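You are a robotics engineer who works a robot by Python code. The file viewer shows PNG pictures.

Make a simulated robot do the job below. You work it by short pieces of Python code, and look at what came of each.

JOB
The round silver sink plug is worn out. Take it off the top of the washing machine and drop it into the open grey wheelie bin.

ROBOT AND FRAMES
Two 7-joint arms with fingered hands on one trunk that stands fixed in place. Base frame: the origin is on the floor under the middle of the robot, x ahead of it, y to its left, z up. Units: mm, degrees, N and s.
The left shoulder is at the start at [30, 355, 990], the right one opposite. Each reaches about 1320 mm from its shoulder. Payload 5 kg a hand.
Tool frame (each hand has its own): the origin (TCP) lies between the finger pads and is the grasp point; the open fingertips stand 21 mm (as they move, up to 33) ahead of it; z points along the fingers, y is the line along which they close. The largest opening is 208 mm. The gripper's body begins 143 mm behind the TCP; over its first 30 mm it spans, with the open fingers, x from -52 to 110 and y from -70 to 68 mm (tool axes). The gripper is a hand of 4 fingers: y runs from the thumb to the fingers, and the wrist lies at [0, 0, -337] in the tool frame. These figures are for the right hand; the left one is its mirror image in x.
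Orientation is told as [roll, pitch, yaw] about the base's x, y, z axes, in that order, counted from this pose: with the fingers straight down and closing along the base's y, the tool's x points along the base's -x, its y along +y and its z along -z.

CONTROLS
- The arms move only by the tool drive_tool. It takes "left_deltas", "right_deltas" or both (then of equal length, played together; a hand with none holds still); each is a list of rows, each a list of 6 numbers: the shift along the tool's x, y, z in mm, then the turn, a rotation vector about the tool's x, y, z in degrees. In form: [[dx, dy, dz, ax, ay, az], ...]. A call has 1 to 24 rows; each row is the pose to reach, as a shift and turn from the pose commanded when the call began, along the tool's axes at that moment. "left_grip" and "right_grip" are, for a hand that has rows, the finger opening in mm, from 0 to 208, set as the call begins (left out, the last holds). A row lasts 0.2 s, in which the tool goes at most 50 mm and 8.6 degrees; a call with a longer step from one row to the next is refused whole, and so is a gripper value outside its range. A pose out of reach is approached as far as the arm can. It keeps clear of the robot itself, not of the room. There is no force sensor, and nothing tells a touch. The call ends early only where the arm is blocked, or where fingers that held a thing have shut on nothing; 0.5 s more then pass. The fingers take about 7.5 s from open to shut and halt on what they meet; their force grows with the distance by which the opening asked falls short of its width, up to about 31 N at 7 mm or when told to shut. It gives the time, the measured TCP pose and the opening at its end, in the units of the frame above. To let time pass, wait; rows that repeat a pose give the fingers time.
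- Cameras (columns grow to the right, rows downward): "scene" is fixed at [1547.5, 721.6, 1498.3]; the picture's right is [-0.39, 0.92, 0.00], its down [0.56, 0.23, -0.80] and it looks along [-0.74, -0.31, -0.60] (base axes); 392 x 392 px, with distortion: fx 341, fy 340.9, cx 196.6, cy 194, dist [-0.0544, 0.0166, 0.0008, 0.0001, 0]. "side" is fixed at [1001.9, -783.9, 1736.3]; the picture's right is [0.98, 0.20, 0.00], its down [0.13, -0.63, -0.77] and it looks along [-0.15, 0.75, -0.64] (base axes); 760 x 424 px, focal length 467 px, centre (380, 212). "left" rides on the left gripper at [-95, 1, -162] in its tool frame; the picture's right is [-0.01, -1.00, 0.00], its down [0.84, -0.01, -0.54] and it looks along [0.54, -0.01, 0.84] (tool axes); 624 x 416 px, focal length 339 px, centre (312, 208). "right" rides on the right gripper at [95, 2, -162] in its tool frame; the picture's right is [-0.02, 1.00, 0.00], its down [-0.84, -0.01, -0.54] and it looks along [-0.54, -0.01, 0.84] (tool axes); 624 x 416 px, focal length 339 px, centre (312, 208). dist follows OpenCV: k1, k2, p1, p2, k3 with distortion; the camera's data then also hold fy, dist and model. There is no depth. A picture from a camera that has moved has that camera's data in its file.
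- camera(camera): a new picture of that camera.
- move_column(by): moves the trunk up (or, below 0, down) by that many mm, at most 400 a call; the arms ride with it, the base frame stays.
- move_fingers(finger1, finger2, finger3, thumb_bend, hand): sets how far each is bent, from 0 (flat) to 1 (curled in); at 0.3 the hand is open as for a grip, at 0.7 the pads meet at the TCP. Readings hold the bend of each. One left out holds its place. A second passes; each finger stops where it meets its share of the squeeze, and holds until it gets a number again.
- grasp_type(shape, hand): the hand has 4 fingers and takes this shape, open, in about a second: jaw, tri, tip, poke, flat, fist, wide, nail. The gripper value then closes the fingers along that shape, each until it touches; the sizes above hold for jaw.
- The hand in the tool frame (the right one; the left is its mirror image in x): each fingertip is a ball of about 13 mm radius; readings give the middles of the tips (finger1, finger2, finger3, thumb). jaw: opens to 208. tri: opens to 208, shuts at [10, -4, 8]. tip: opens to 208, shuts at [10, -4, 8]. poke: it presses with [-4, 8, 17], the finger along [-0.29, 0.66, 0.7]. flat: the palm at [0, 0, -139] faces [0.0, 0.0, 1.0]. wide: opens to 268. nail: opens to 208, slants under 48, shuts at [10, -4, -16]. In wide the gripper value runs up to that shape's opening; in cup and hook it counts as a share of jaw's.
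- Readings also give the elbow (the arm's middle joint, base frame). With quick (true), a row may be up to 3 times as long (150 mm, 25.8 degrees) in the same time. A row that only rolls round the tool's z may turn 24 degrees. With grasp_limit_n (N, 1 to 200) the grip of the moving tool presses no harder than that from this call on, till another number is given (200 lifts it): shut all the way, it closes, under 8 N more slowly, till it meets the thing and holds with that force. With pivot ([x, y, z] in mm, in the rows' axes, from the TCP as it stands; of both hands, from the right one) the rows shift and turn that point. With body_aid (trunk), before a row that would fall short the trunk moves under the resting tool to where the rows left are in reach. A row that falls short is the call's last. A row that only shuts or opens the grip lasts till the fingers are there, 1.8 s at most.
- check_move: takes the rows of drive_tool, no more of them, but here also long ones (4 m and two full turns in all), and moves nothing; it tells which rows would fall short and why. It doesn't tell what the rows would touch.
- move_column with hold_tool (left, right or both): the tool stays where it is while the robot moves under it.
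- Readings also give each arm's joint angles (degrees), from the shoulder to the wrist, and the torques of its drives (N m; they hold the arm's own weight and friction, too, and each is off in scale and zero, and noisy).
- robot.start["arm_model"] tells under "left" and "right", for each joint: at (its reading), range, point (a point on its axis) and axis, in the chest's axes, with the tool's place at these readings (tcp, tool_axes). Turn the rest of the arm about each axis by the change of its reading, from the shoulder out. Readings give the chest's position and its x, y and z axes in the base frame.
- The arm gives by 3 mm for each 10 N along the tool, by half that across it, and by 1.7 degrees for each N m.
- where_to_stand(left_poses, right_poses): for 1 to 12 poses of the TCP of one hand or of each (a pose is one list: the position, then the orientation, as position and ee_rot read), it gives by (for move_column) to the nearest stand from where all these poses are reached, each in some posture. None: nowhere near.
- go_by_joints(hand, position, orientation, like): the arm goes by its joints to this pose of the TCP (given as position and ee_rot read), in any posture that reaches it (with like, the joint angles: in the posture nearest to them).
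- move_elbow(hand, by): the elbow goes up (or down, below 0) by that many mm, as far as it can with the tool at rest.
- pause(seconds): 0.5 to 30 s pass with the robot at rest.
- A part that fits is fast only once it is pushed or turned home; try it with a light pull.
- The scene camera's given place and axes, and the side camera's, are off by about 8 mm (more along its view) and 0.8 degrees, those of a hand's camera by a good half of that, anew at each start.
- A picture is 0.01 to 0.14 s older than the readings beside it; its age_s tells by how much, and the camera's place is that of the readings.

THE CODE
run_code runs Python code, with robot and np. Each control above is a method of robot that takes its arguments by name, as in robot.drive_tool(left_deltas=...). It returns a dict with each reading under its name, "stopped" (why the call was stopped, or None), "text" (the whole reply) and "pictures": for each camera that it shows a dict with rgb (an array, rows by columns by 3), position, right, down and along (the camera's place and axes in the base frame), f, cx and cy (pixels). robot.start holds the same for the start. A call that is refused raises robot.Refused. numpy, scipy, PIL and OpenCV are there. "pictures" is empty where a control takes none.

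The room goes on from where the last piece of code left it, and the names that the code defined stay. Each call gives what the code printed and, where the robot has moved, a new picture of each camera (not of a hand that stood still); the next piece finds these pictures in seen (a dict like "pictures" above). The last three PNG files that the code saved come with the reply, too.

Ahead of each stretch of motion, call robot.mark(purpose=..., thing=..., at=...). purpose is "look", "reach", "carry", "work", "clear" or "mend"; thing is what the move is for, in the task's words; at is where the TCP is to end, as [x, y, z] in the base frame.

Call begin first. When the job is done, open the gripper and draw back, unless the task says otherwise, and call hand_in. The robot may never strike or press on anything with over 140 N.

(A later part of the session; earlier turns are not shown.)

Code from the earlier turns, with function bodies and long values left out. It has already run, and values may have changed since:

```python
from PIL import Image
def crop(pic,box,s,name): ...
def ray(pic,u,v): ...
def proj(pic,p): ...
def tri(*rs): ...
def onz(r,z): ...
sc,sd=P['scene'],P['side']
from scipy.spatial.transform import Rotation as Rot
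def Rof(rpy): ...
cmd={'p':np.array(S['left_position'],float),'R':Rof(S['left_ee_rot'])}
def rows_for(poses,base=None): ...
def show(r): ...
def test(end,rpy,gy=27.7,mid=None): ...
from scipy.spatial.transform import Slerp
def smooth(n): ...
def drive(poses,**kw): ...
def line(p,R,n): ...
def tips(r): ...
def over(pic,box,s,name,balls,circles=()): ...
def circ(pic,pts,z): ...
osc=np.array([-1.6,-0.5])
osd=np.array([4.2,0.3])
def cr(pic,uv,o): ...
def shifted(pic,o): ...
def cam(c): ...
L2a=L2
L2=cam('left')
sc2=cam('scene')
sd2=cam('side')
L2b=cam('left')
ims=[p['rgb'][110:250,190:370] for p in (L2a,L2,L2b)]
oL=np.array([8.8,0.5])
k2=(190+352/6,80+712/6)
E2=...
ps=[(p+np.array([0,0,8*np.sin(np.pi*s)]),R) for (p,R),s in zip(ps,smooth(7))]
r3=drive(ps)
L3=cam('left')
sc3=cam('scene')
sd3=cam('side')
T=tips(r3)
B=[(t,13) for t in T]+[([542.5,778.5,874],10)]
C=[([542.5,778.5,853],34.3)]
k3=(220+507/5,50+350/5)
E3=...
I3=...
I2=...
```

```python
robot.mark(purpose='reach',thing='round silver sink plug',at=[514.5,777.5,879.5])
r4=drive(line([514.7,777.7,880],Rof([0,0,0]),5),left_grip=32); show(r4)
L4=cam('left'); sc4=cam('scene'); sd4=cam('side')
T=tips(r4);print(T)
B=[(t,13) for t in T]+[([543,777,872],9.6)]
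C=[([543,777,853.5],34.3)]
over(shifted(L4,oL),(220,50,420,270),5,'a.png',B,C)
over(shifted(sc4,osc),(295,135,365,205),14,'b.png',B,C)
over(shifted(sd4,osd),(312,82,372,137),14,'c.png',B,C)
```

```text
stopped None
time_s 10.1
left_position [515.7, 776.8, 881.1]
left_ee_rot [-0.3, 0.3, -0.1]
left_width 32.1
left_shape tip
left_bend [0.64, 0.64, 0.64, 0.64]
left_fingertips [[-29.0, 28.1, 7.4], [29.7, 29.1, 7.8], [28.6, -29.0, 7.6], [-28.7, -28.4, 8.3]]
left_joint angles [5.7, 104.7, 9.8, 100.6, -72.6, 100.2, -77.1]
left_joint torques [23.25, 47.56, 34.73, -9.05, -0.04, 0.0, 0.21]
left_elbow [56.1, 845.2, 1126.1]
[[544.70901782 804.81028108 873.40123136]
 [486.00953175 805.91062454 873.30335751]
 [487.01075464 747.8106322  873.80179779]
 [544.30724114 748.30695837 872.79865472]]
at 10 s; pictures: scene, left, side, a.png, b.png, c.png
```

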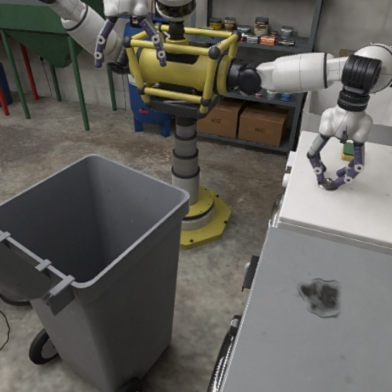

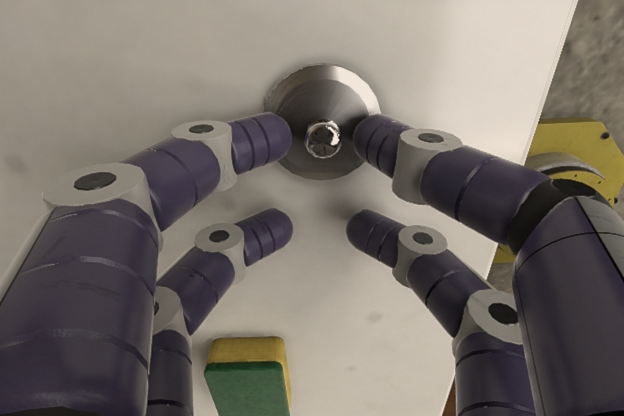

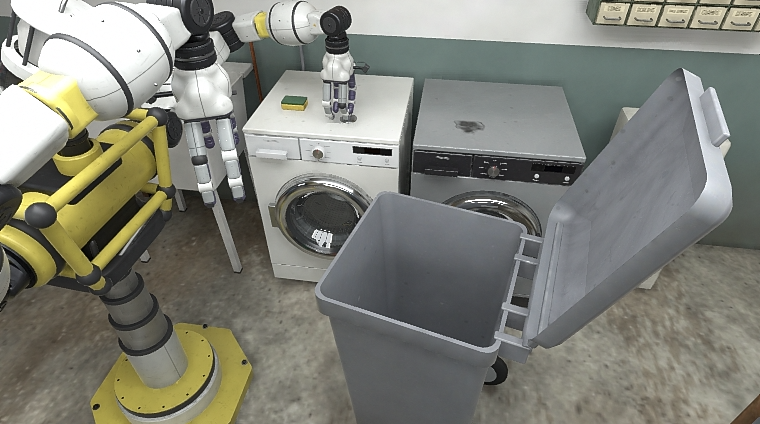

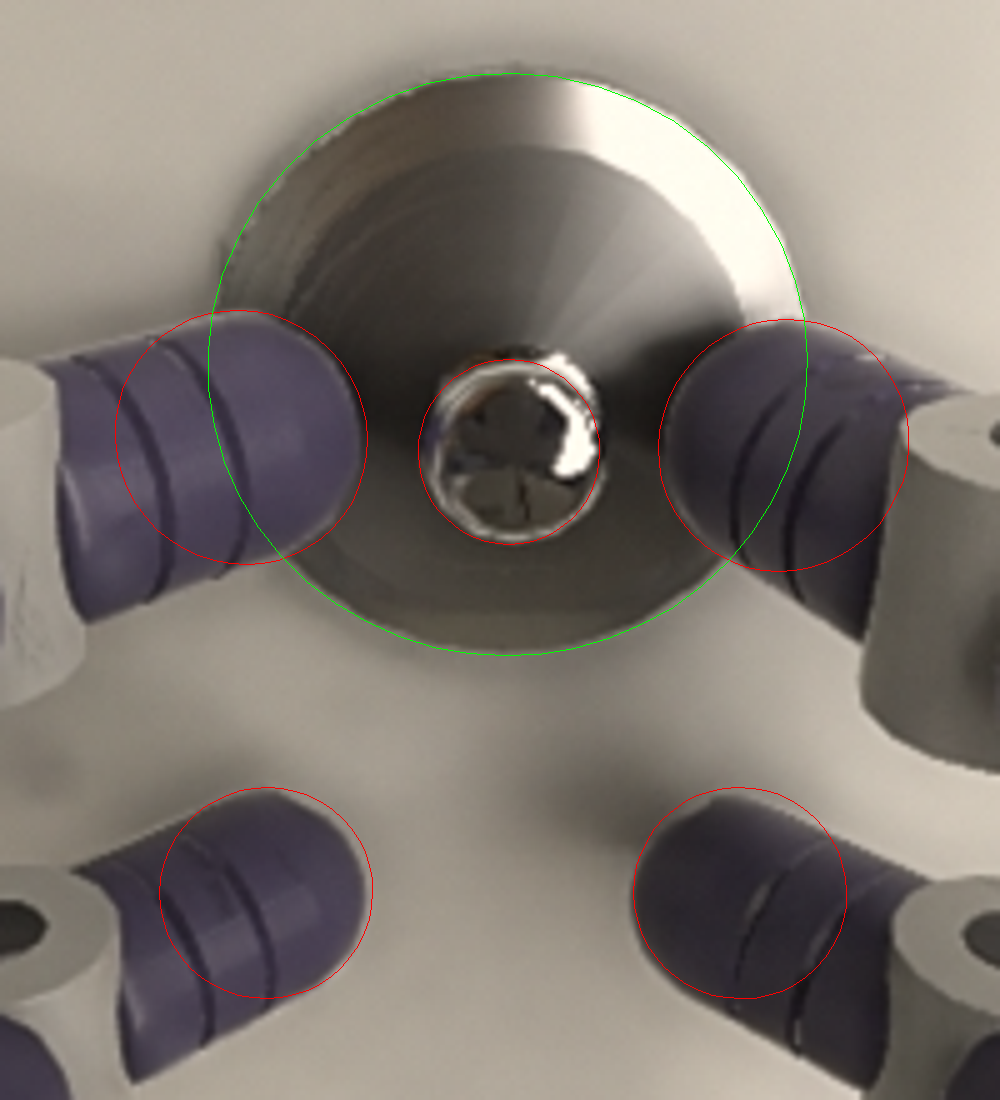

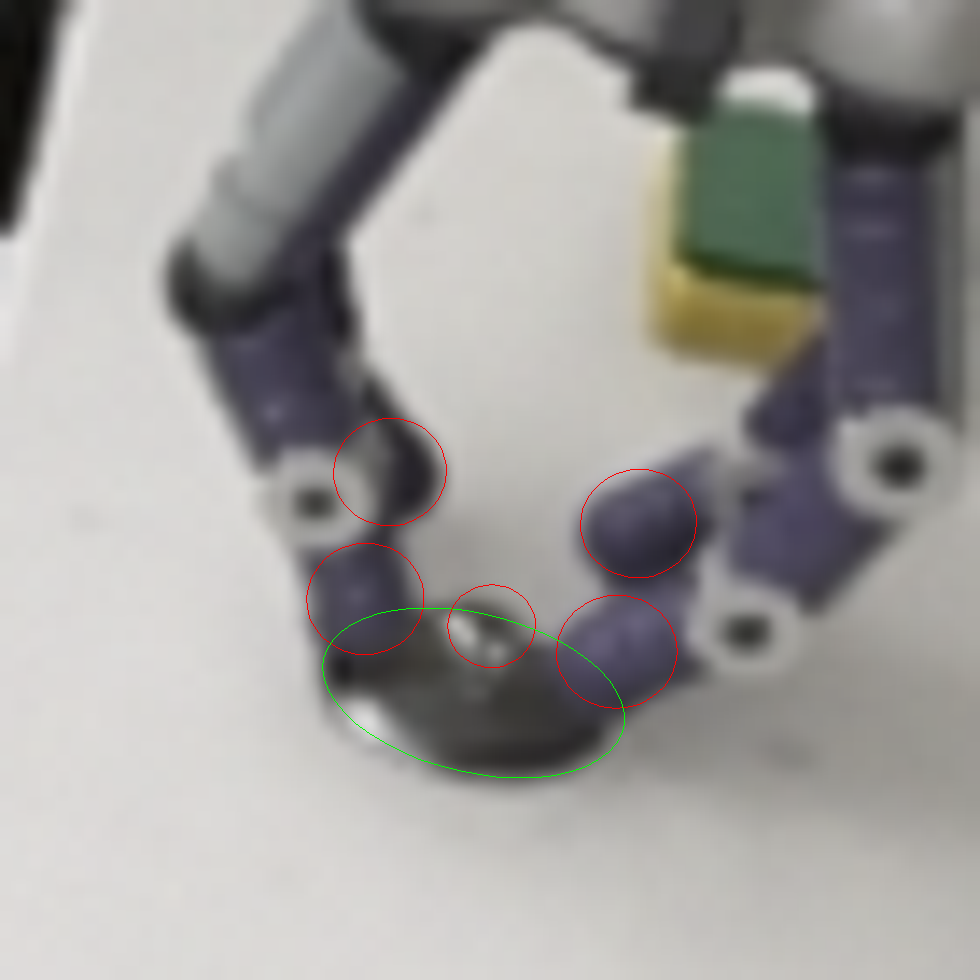

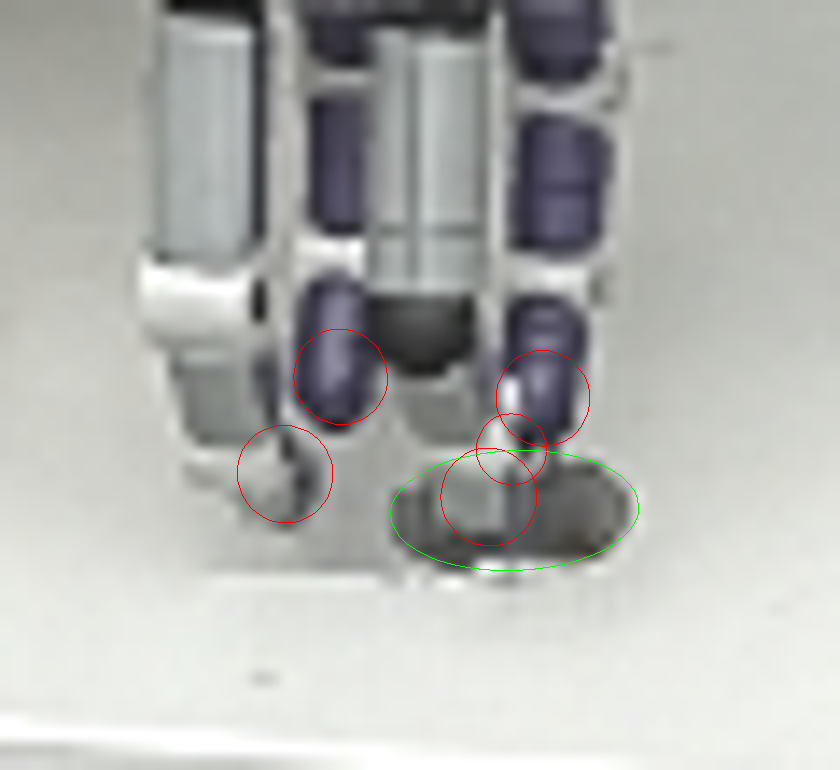

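```python
robot.mark(purpose='reach',thing='round silver sink plug',at=[514,777.7,878])
r5=drive([([514.0,777.7,878],Rof([0,0,0]))]*4,left_grip=0,grasp_limit_n=15); show(r5)
L5=cam('left'); sc5=cam('scene')
crop(L5,(220,50,420,270),5,'a.png')
crop(sc5,(295,135,365,205),14,'b.png')
```

```text
stopped None
time_s 11.4
left_position [514.3, 778.9, 880.2]
left_ee_rot [0.2, -0.3, 0.2]
left_width 14.5
left_shape tip
left_bend [0.67, 0.7, 0.7, 0.65]
left_fingertips [[-29.5, 18.2, 8.9], [28.6, 12.9, 9.1], [28.7, -14.2, 7.8], [-29.2, -24.8, 7.7]]
left_joint angles [6.6, 104.2, 9.4, 101.1, -73.5, 100.3, -76.6]
left_joint torques [20.95, 46.53, 31.01, -7.18, 0.77, -0.03, 0.2]
left_elbow [58.6, 844.2, 1122.9]
at 11 s; pictures: scene, left, side, a.png, b.png
```

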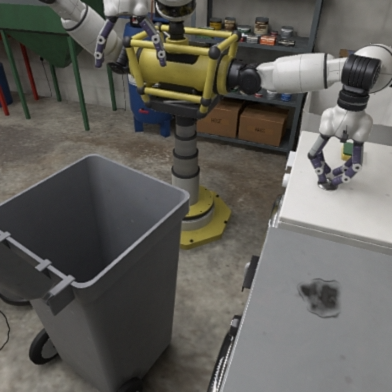

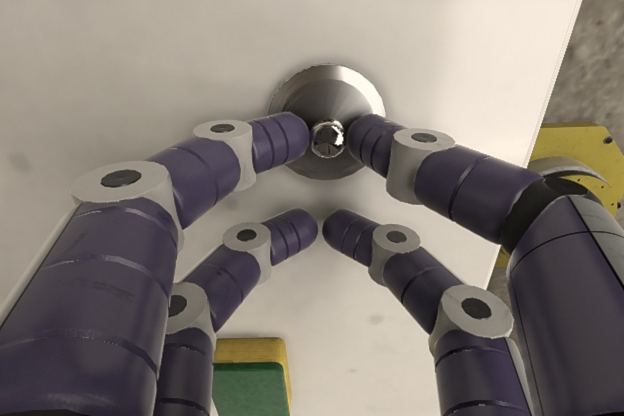

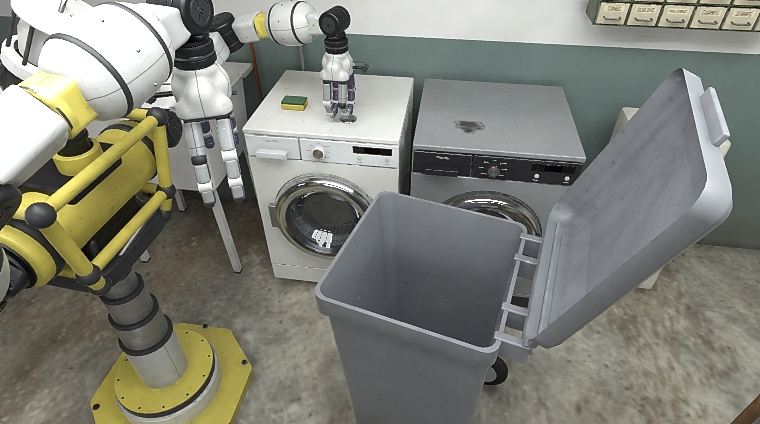

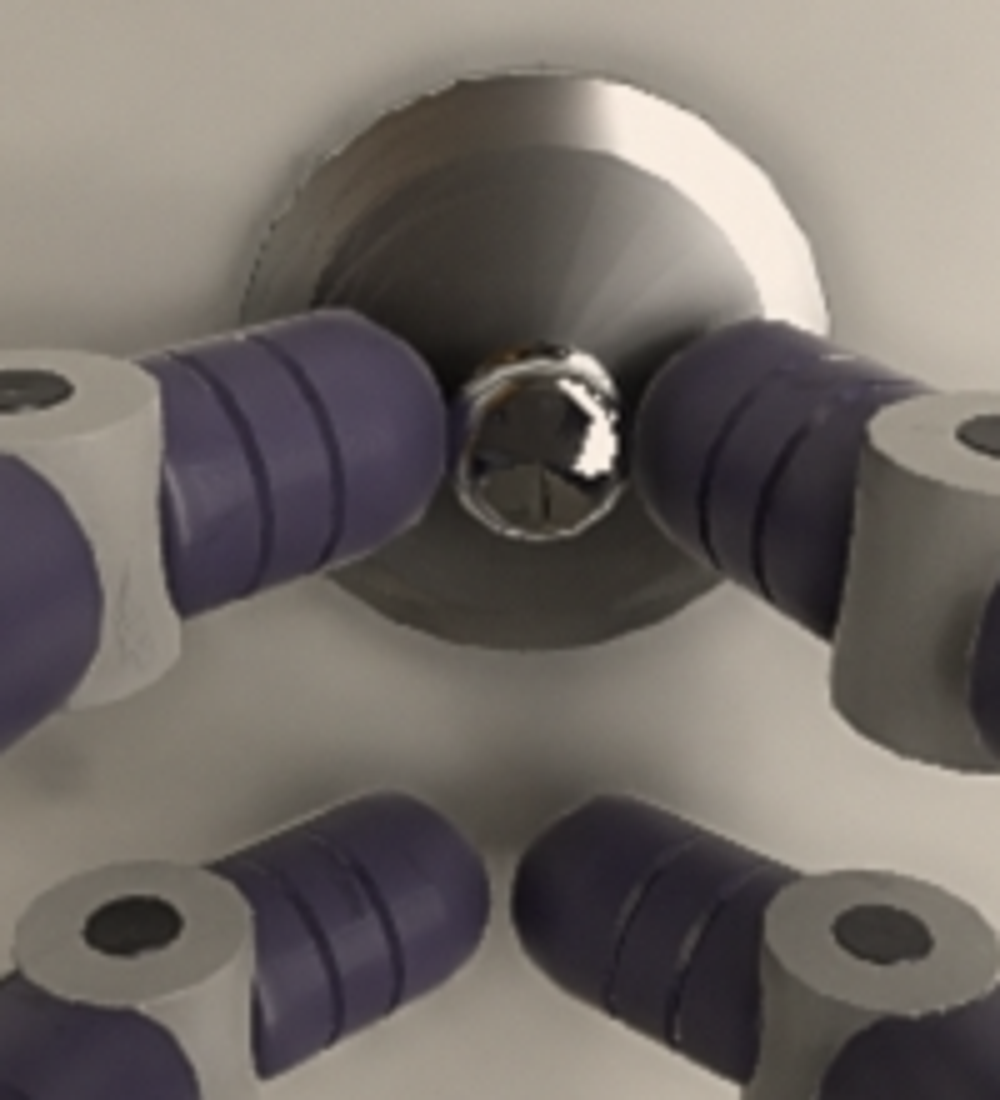

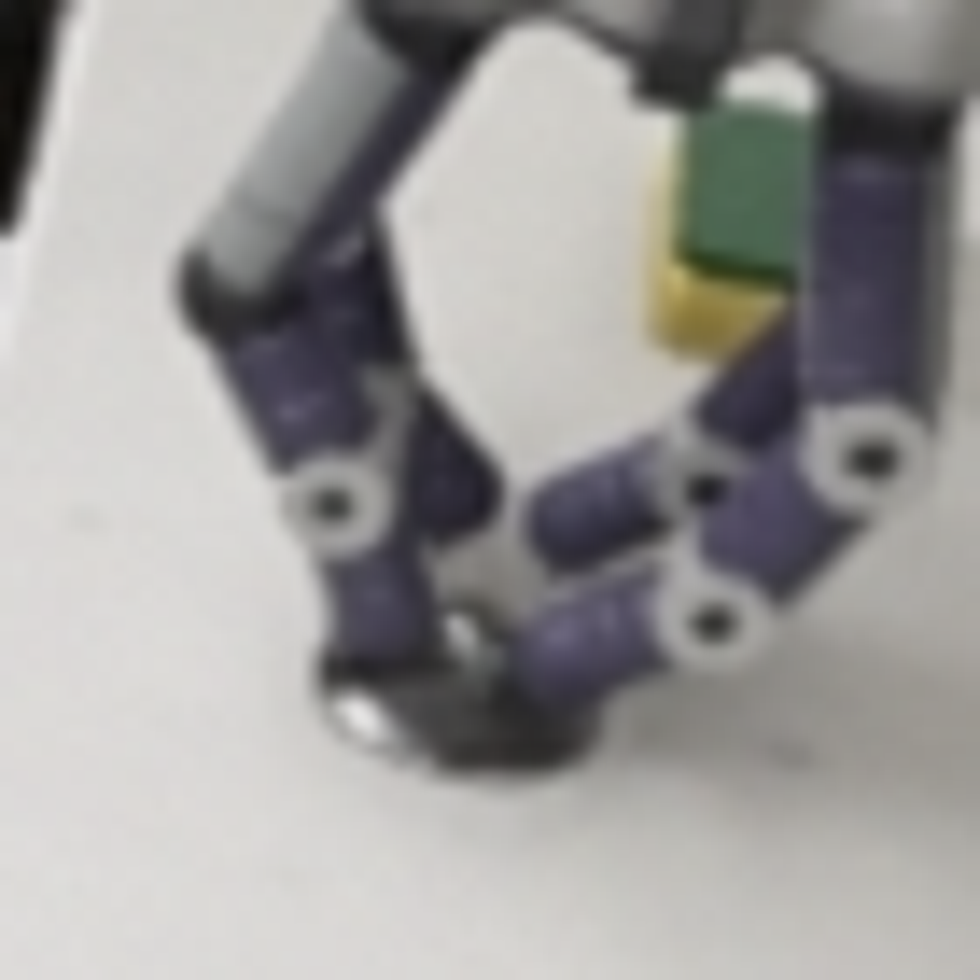

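```python
robot.mark(purpose='carry',thing='round silver sink plug',at=[518,773,945])
r6=drive(line([518,773,945],Rof([0,0,0]),8)); show(r6)
L6=cam('left'); sc6=cam('scene'); sd6=cam('side')
crop(L6,(220,50,420,270),5,'a.png')
crop(sc6,(295,125,365,195),14,'b.png')
crop(sd6,(312,72,372,127),14,'c.png')
```

```text
stopped None
time_s 13.3
left_position [518.1, 773.1, 945.3]
left_ee_rot [-0.1, 0.1, 0.0]
left_width 13.7
left_shape tip
left_bend [0.69, 0.71, 0.71, 0.65]
left_fingertips [[-29.3, 17.1, 8.1], [28.8, 9.3, 6.5], [29.4, -11.3, 6.6], [-29.0, -24.0, 7.0]]
left_joint angles [3.3, 110.4, 13.7, 96.7, -67.4, 101.5, -78.7]
left_joint torques [23.72, 48.82, 33.23, -13.02, 0.03, 0.08, 0.21]
left_elbow [63.4, 830.6, 1174.9]
at 13 s; pictures: scene, left, side, a.png, b.png, c.png
```

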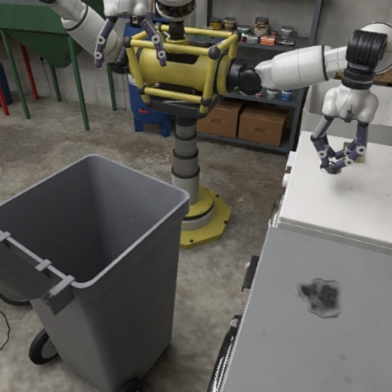

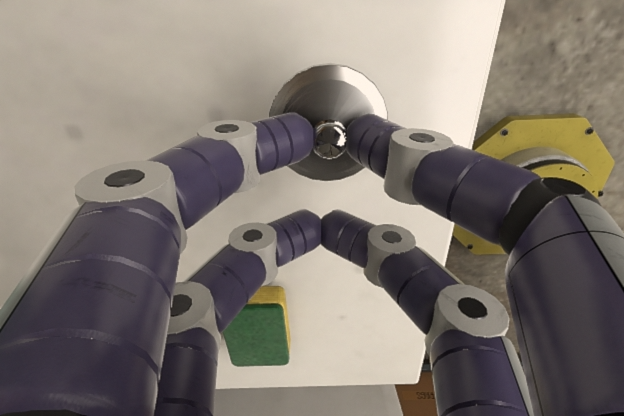

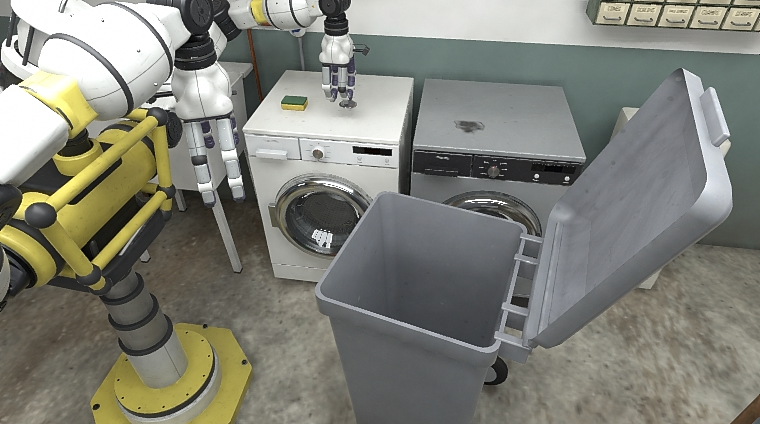

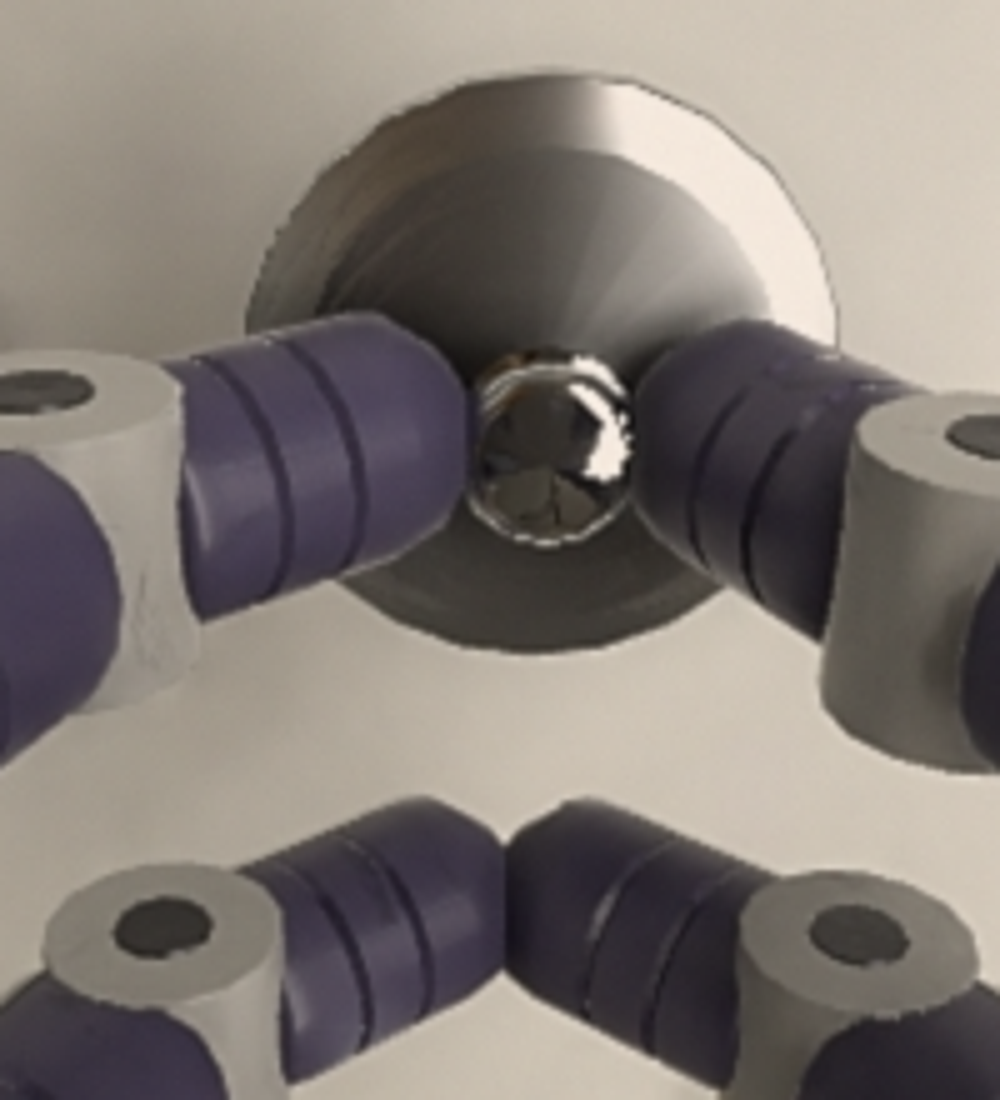

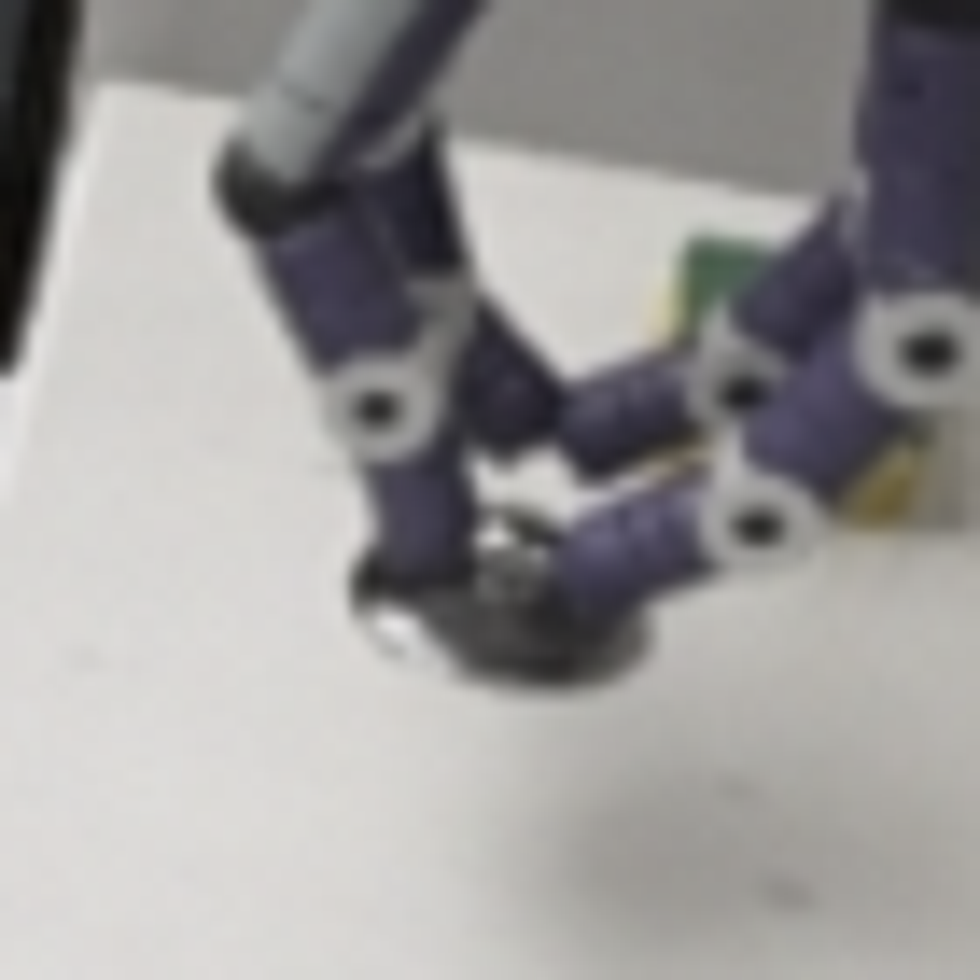

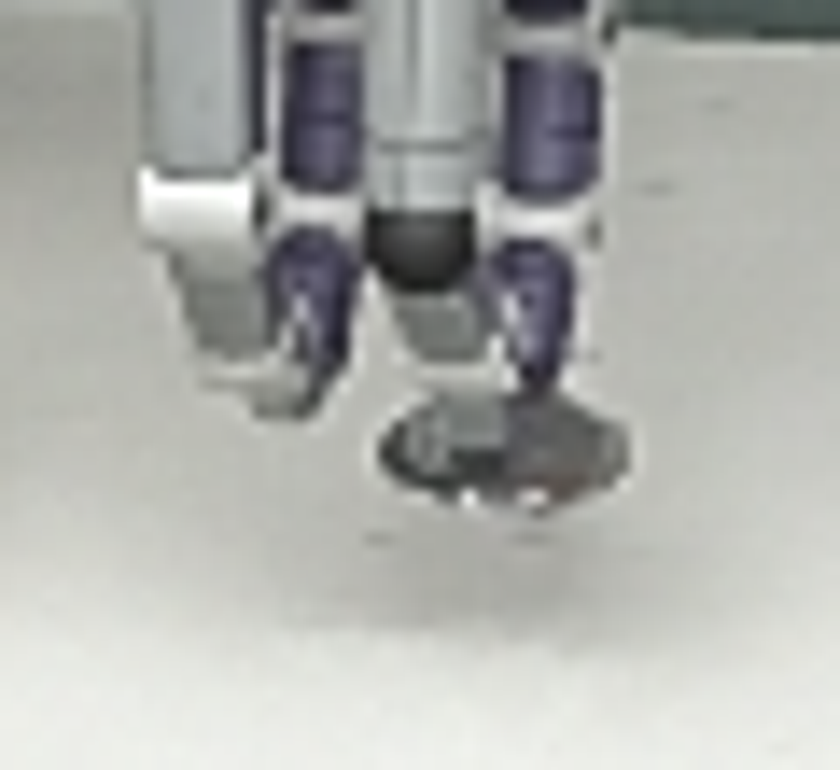

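```python
A=tri(cr(sc,(752/4,778/4),osc),cr(sd,(768/2,385/2),osd));Bc=tri(cr(sc,(378/4,620/4),osc),cr(sd,(635/2,582/2),osd));D=tri(cr(sc,(330/4,1145/4),osc),cr(sd,(1050/2,455/2),osd))
print(A,Bc,D,(Bc[0]+D[0])/2)
def bez(P4,s):
    P4=[np.array(p,float) for p in P4]
    t=np.linspace(0,1,400)[:,None]
    c=(1-t)**3*P4[0]+3*(1-t)**2*t*P4[1]+3*(1-t)*t*t*P4[2]+t**3*P4[3]
    l=np.r_[0,np.cumsum(np.linalg.norm(np.diff(c,axis=0),axis=1))]
    return np.array([np.interp(s*l[-1],l,c[:,i]) for i in range(3)]).T
end=[898,155,860];Re=Rof([0,-34,-44])
s=smooth(24)
pts=bez([cmd['p'],[590,660,990],[865,215,1000],end],s)
sl=Slerp([0,1],Rot.from_matrix([cmd['R'],Re]))
carry=[(p,sl(t).as_matrix()) for p,t in zip(pts,s)]
print(pts.round(0),np.linalg.norm(np.diff(pts,axis=0),axis=1).max())
print(robot.check_move(left_deltas=rows_for(carry))['text'])
```

```text
(array([763.4, 365.6, 840.1]), [5.0, 5.0]) (array([677.8, -59.8, 839.3]), [8.6, 8.6]) (array([1191.8,  280. ,  843.3]), [7.1, 7.1]) [934.8 110.1 841.3]
[[520. 770. 946.]
 [526. 761. 949.]
 [535. 746. 953.]
 [547. 727. 958.]
 [562. 703. 962.]
 [580. 675. 966.]
 [600. 643. 970.]
 [621. 608. 973.]
 [644. 572. 974.]
 [668. 533. 975.]
 [692. 494. 974.]
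 [717. 453. 972.]
 [742. 413. 969.]
 [766. 374. 965.]
 [789. 336. 958.]
 [812. 299. 950.]
 [832. 266. 940.]
 [850. 235. 929.]
 [866. 209. 915.]
 [879. 188. 901.]
 [888. 172. 886.]
 [894. 162. 873.]
 [897. 157. 863.]
 [898. 155. 860.]] 47.25213123665566
every row is in reach
left fingertips at the last pose, as now bent (base frame): [[931.0, 147.0, 870.0], [890.0, 175.0, 838.0], [876.0, 161.0, 838.0], [902.0, 118.0, 870.0]]
at 13 s; pictures: scene, side
```

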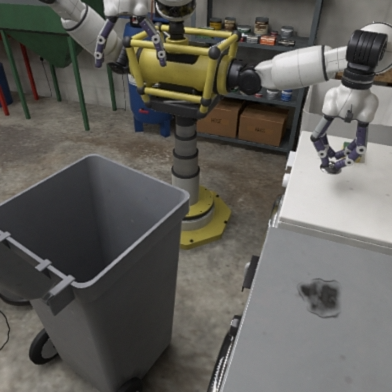

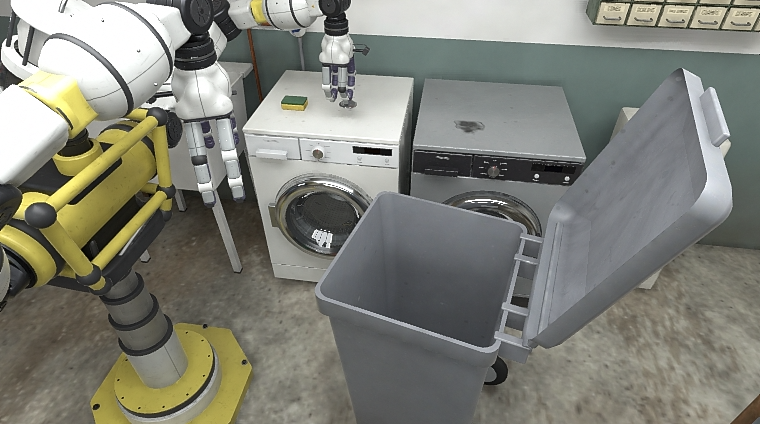

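```python
robot.mark(purpose='carry',thing='round silver sink plug',at=end)
r7=drive(carry); show(r7); print(r7['right_position'],r7['chest position'])
```

```text
stopped None
time_s 18.4
left_position [898.1, 154.5, 858.5]
left_ee_rot [0.0, -33.8, -43.9]
left_width 13.9
left_shape tip
left_bend [0.68, 0.71, 0.71, 0.65]
left_fingertips [[-29.3, 17.1, 8.1], [28.8, 9.3, 6.5], [29.4, -11.3, 6.6], [-29.0, -24.0, 7.0]]
left_joint angles [-57.8, 146.8, 62.0, 88.9, -67.4, 47.2, -85.2]
left_joint torques [54.76, 4.62, 36.77, -15.72, -0.24, -2.05, 0.26]
left_elbow [421.2, 609.3, 1197.9]
[467.8, 0.1, 1142.2] [9.3, -0.3, 991.6]
at 18 s; pictures: scene, left, side
```

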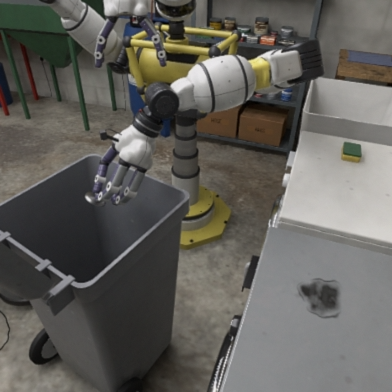

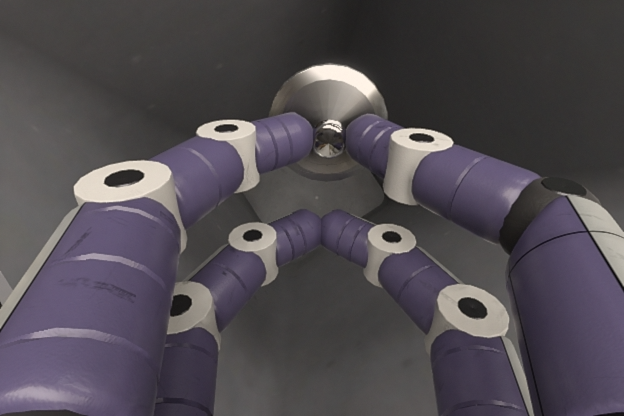

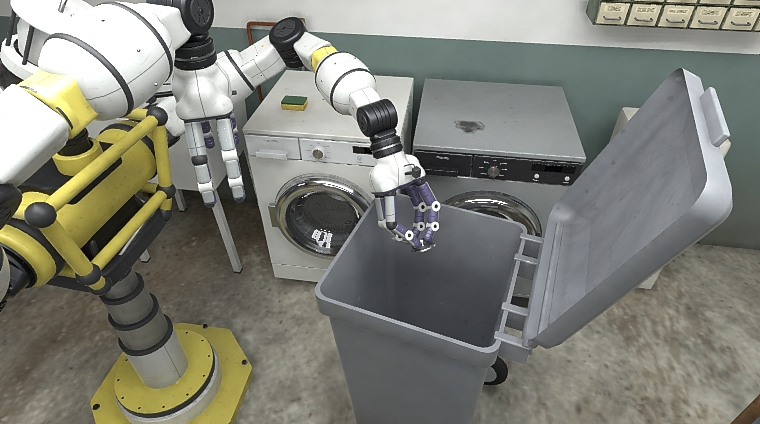

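```python
robot.mark(purpose='clear',thing='round silver sink plug',at=end)
r8=drive([(cmd['p'].copy(),cmd['R'])],left_grip=80); show(r8)
L8=cam('left')
crop(L8,(212,90,432,280),5,'a.png')
```

```text
stopped None
time_s 19.7
left_position [898.4, 154.8, 860.2]
left_ee_rot [0.1, -34.1, -43.8]
left_width 78.8
left_shape tip
left_bend [0.55, 0.55, 0.55, 0.55]
left_fingertips [[-29.1, 53.6, 9.6], [29.4, 52.8, 8.7], [29.0, -52.6, 8.8], [-29.6, -52.9, 9.0]]
left_joint angles [-57.7, 146.7, 62.0, 89.0, -67.5, 47.1, -85.1]
left_joint torques [53.33, 5.03, 36.58, -16.31, -0.03, -2.16, 0.19]
left_elbow [423.9, 607.9, 1198.5]
at 20 s; pictures: scene, left, side, a.png
```

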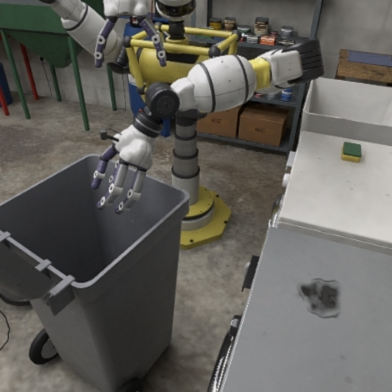

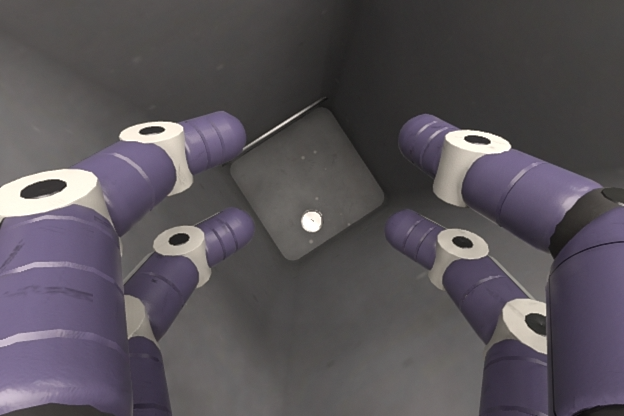

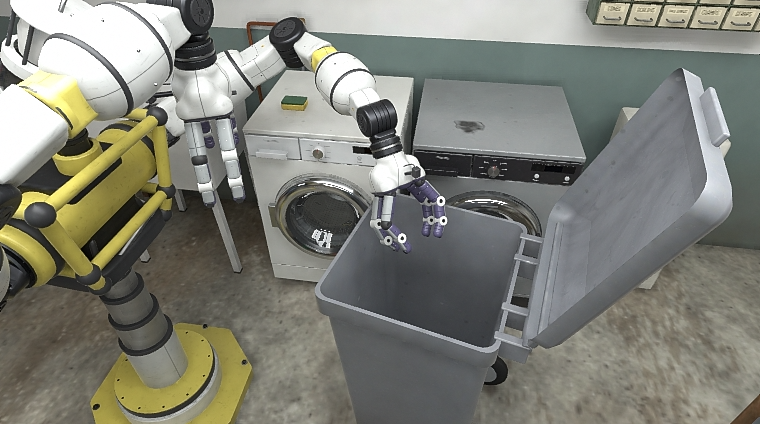

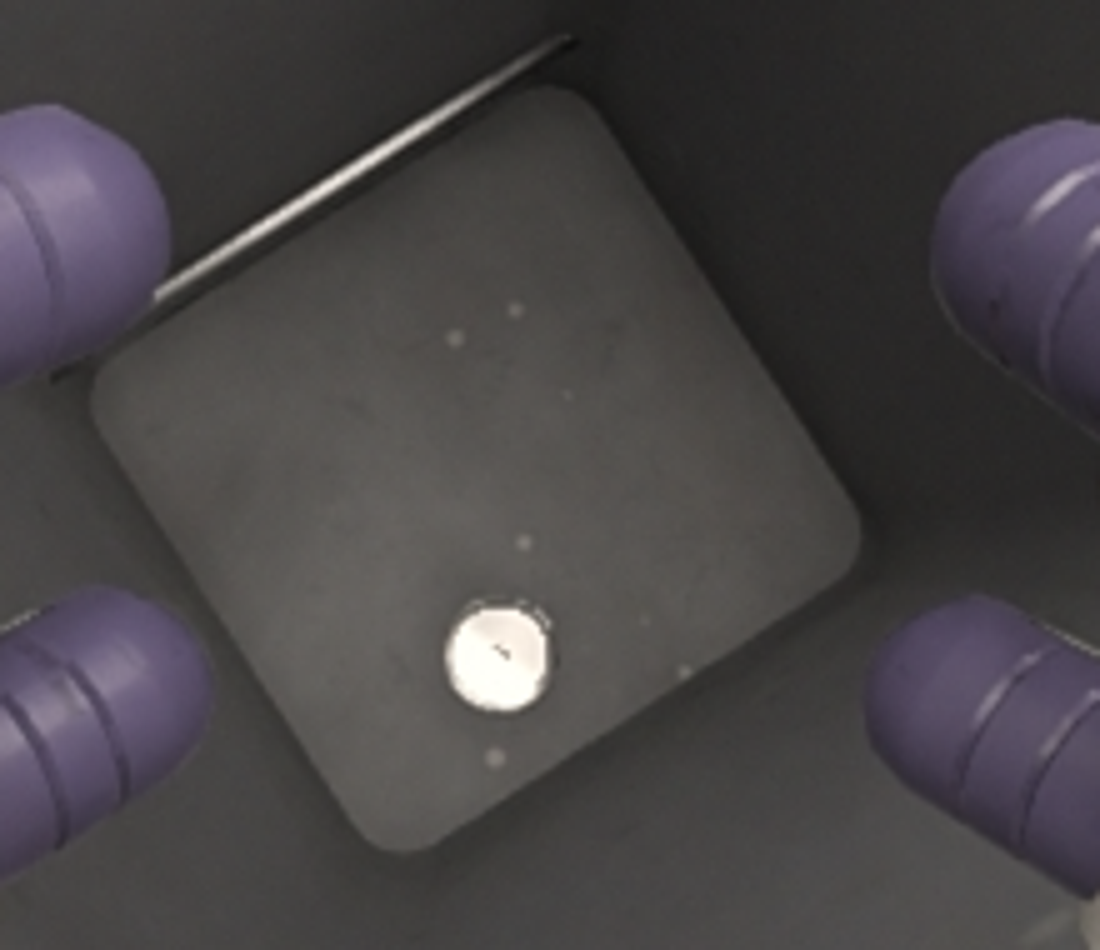

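```python
back=[770,290,1030]
ps=line(back,Rof([0,-28,-38]),10)
t=robot.check_move(left_deltas=rows_for(ps))['text'];print(t)
if t.startswith('every'):
    robot.mark(purpose='clear',thing='open grey wheelie bin',at=back)
    r9=drive(ps,left_grip=140); show(r9)
```

```text
every row is in reach
left fingertips at the last pose, as now bent (base frame): [[827.0, 313.0, 1036.0], [786.0, 345.0, 1009.0], [721.0, 261.0, 1010.0], [762.0, 230.0, 1036.0]]
stopped None
time_s 22.5
left_position [771.5, 288.3, 1028.4]
left_ee_rot [-0.1, -28.4, -37.9]
left_width 138.0
left_shape tip
left_bend [0.43, 0.43, 0.43, 0.44]
left_fingertips [[-29.5, 82.8, 8.7], [29.2, 81.8, 8.3], [28.9, -82.8, 8.3], [-29.4, -81.6, 9.0]]
left_joint angles [-39.4, 134.3, 62.1, 97.5, -60.8, 67.2, -82.3]
left_joint torques [42.27, 14.47, 33.14, -19.46, -0.04, -1.66, 0.27]
left_elbow [294.2, 697.9, 1263.0]
at 22 s; pictures: scene, left, side
```

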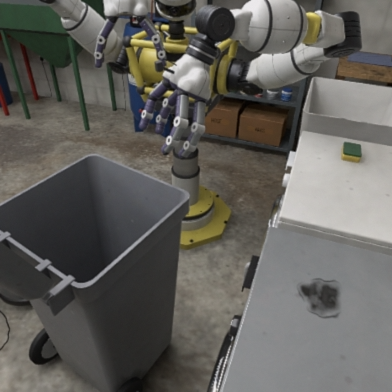

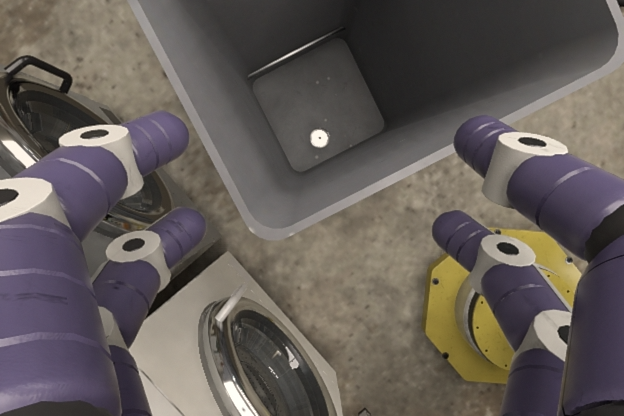

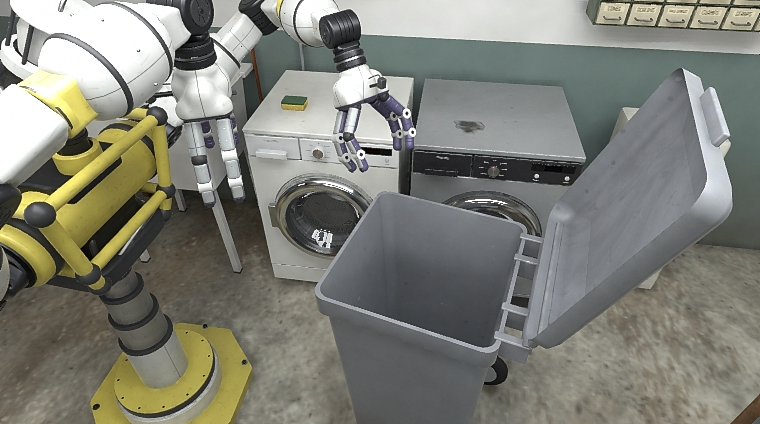

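Request:
hand_in()

```text
Handed in.
```

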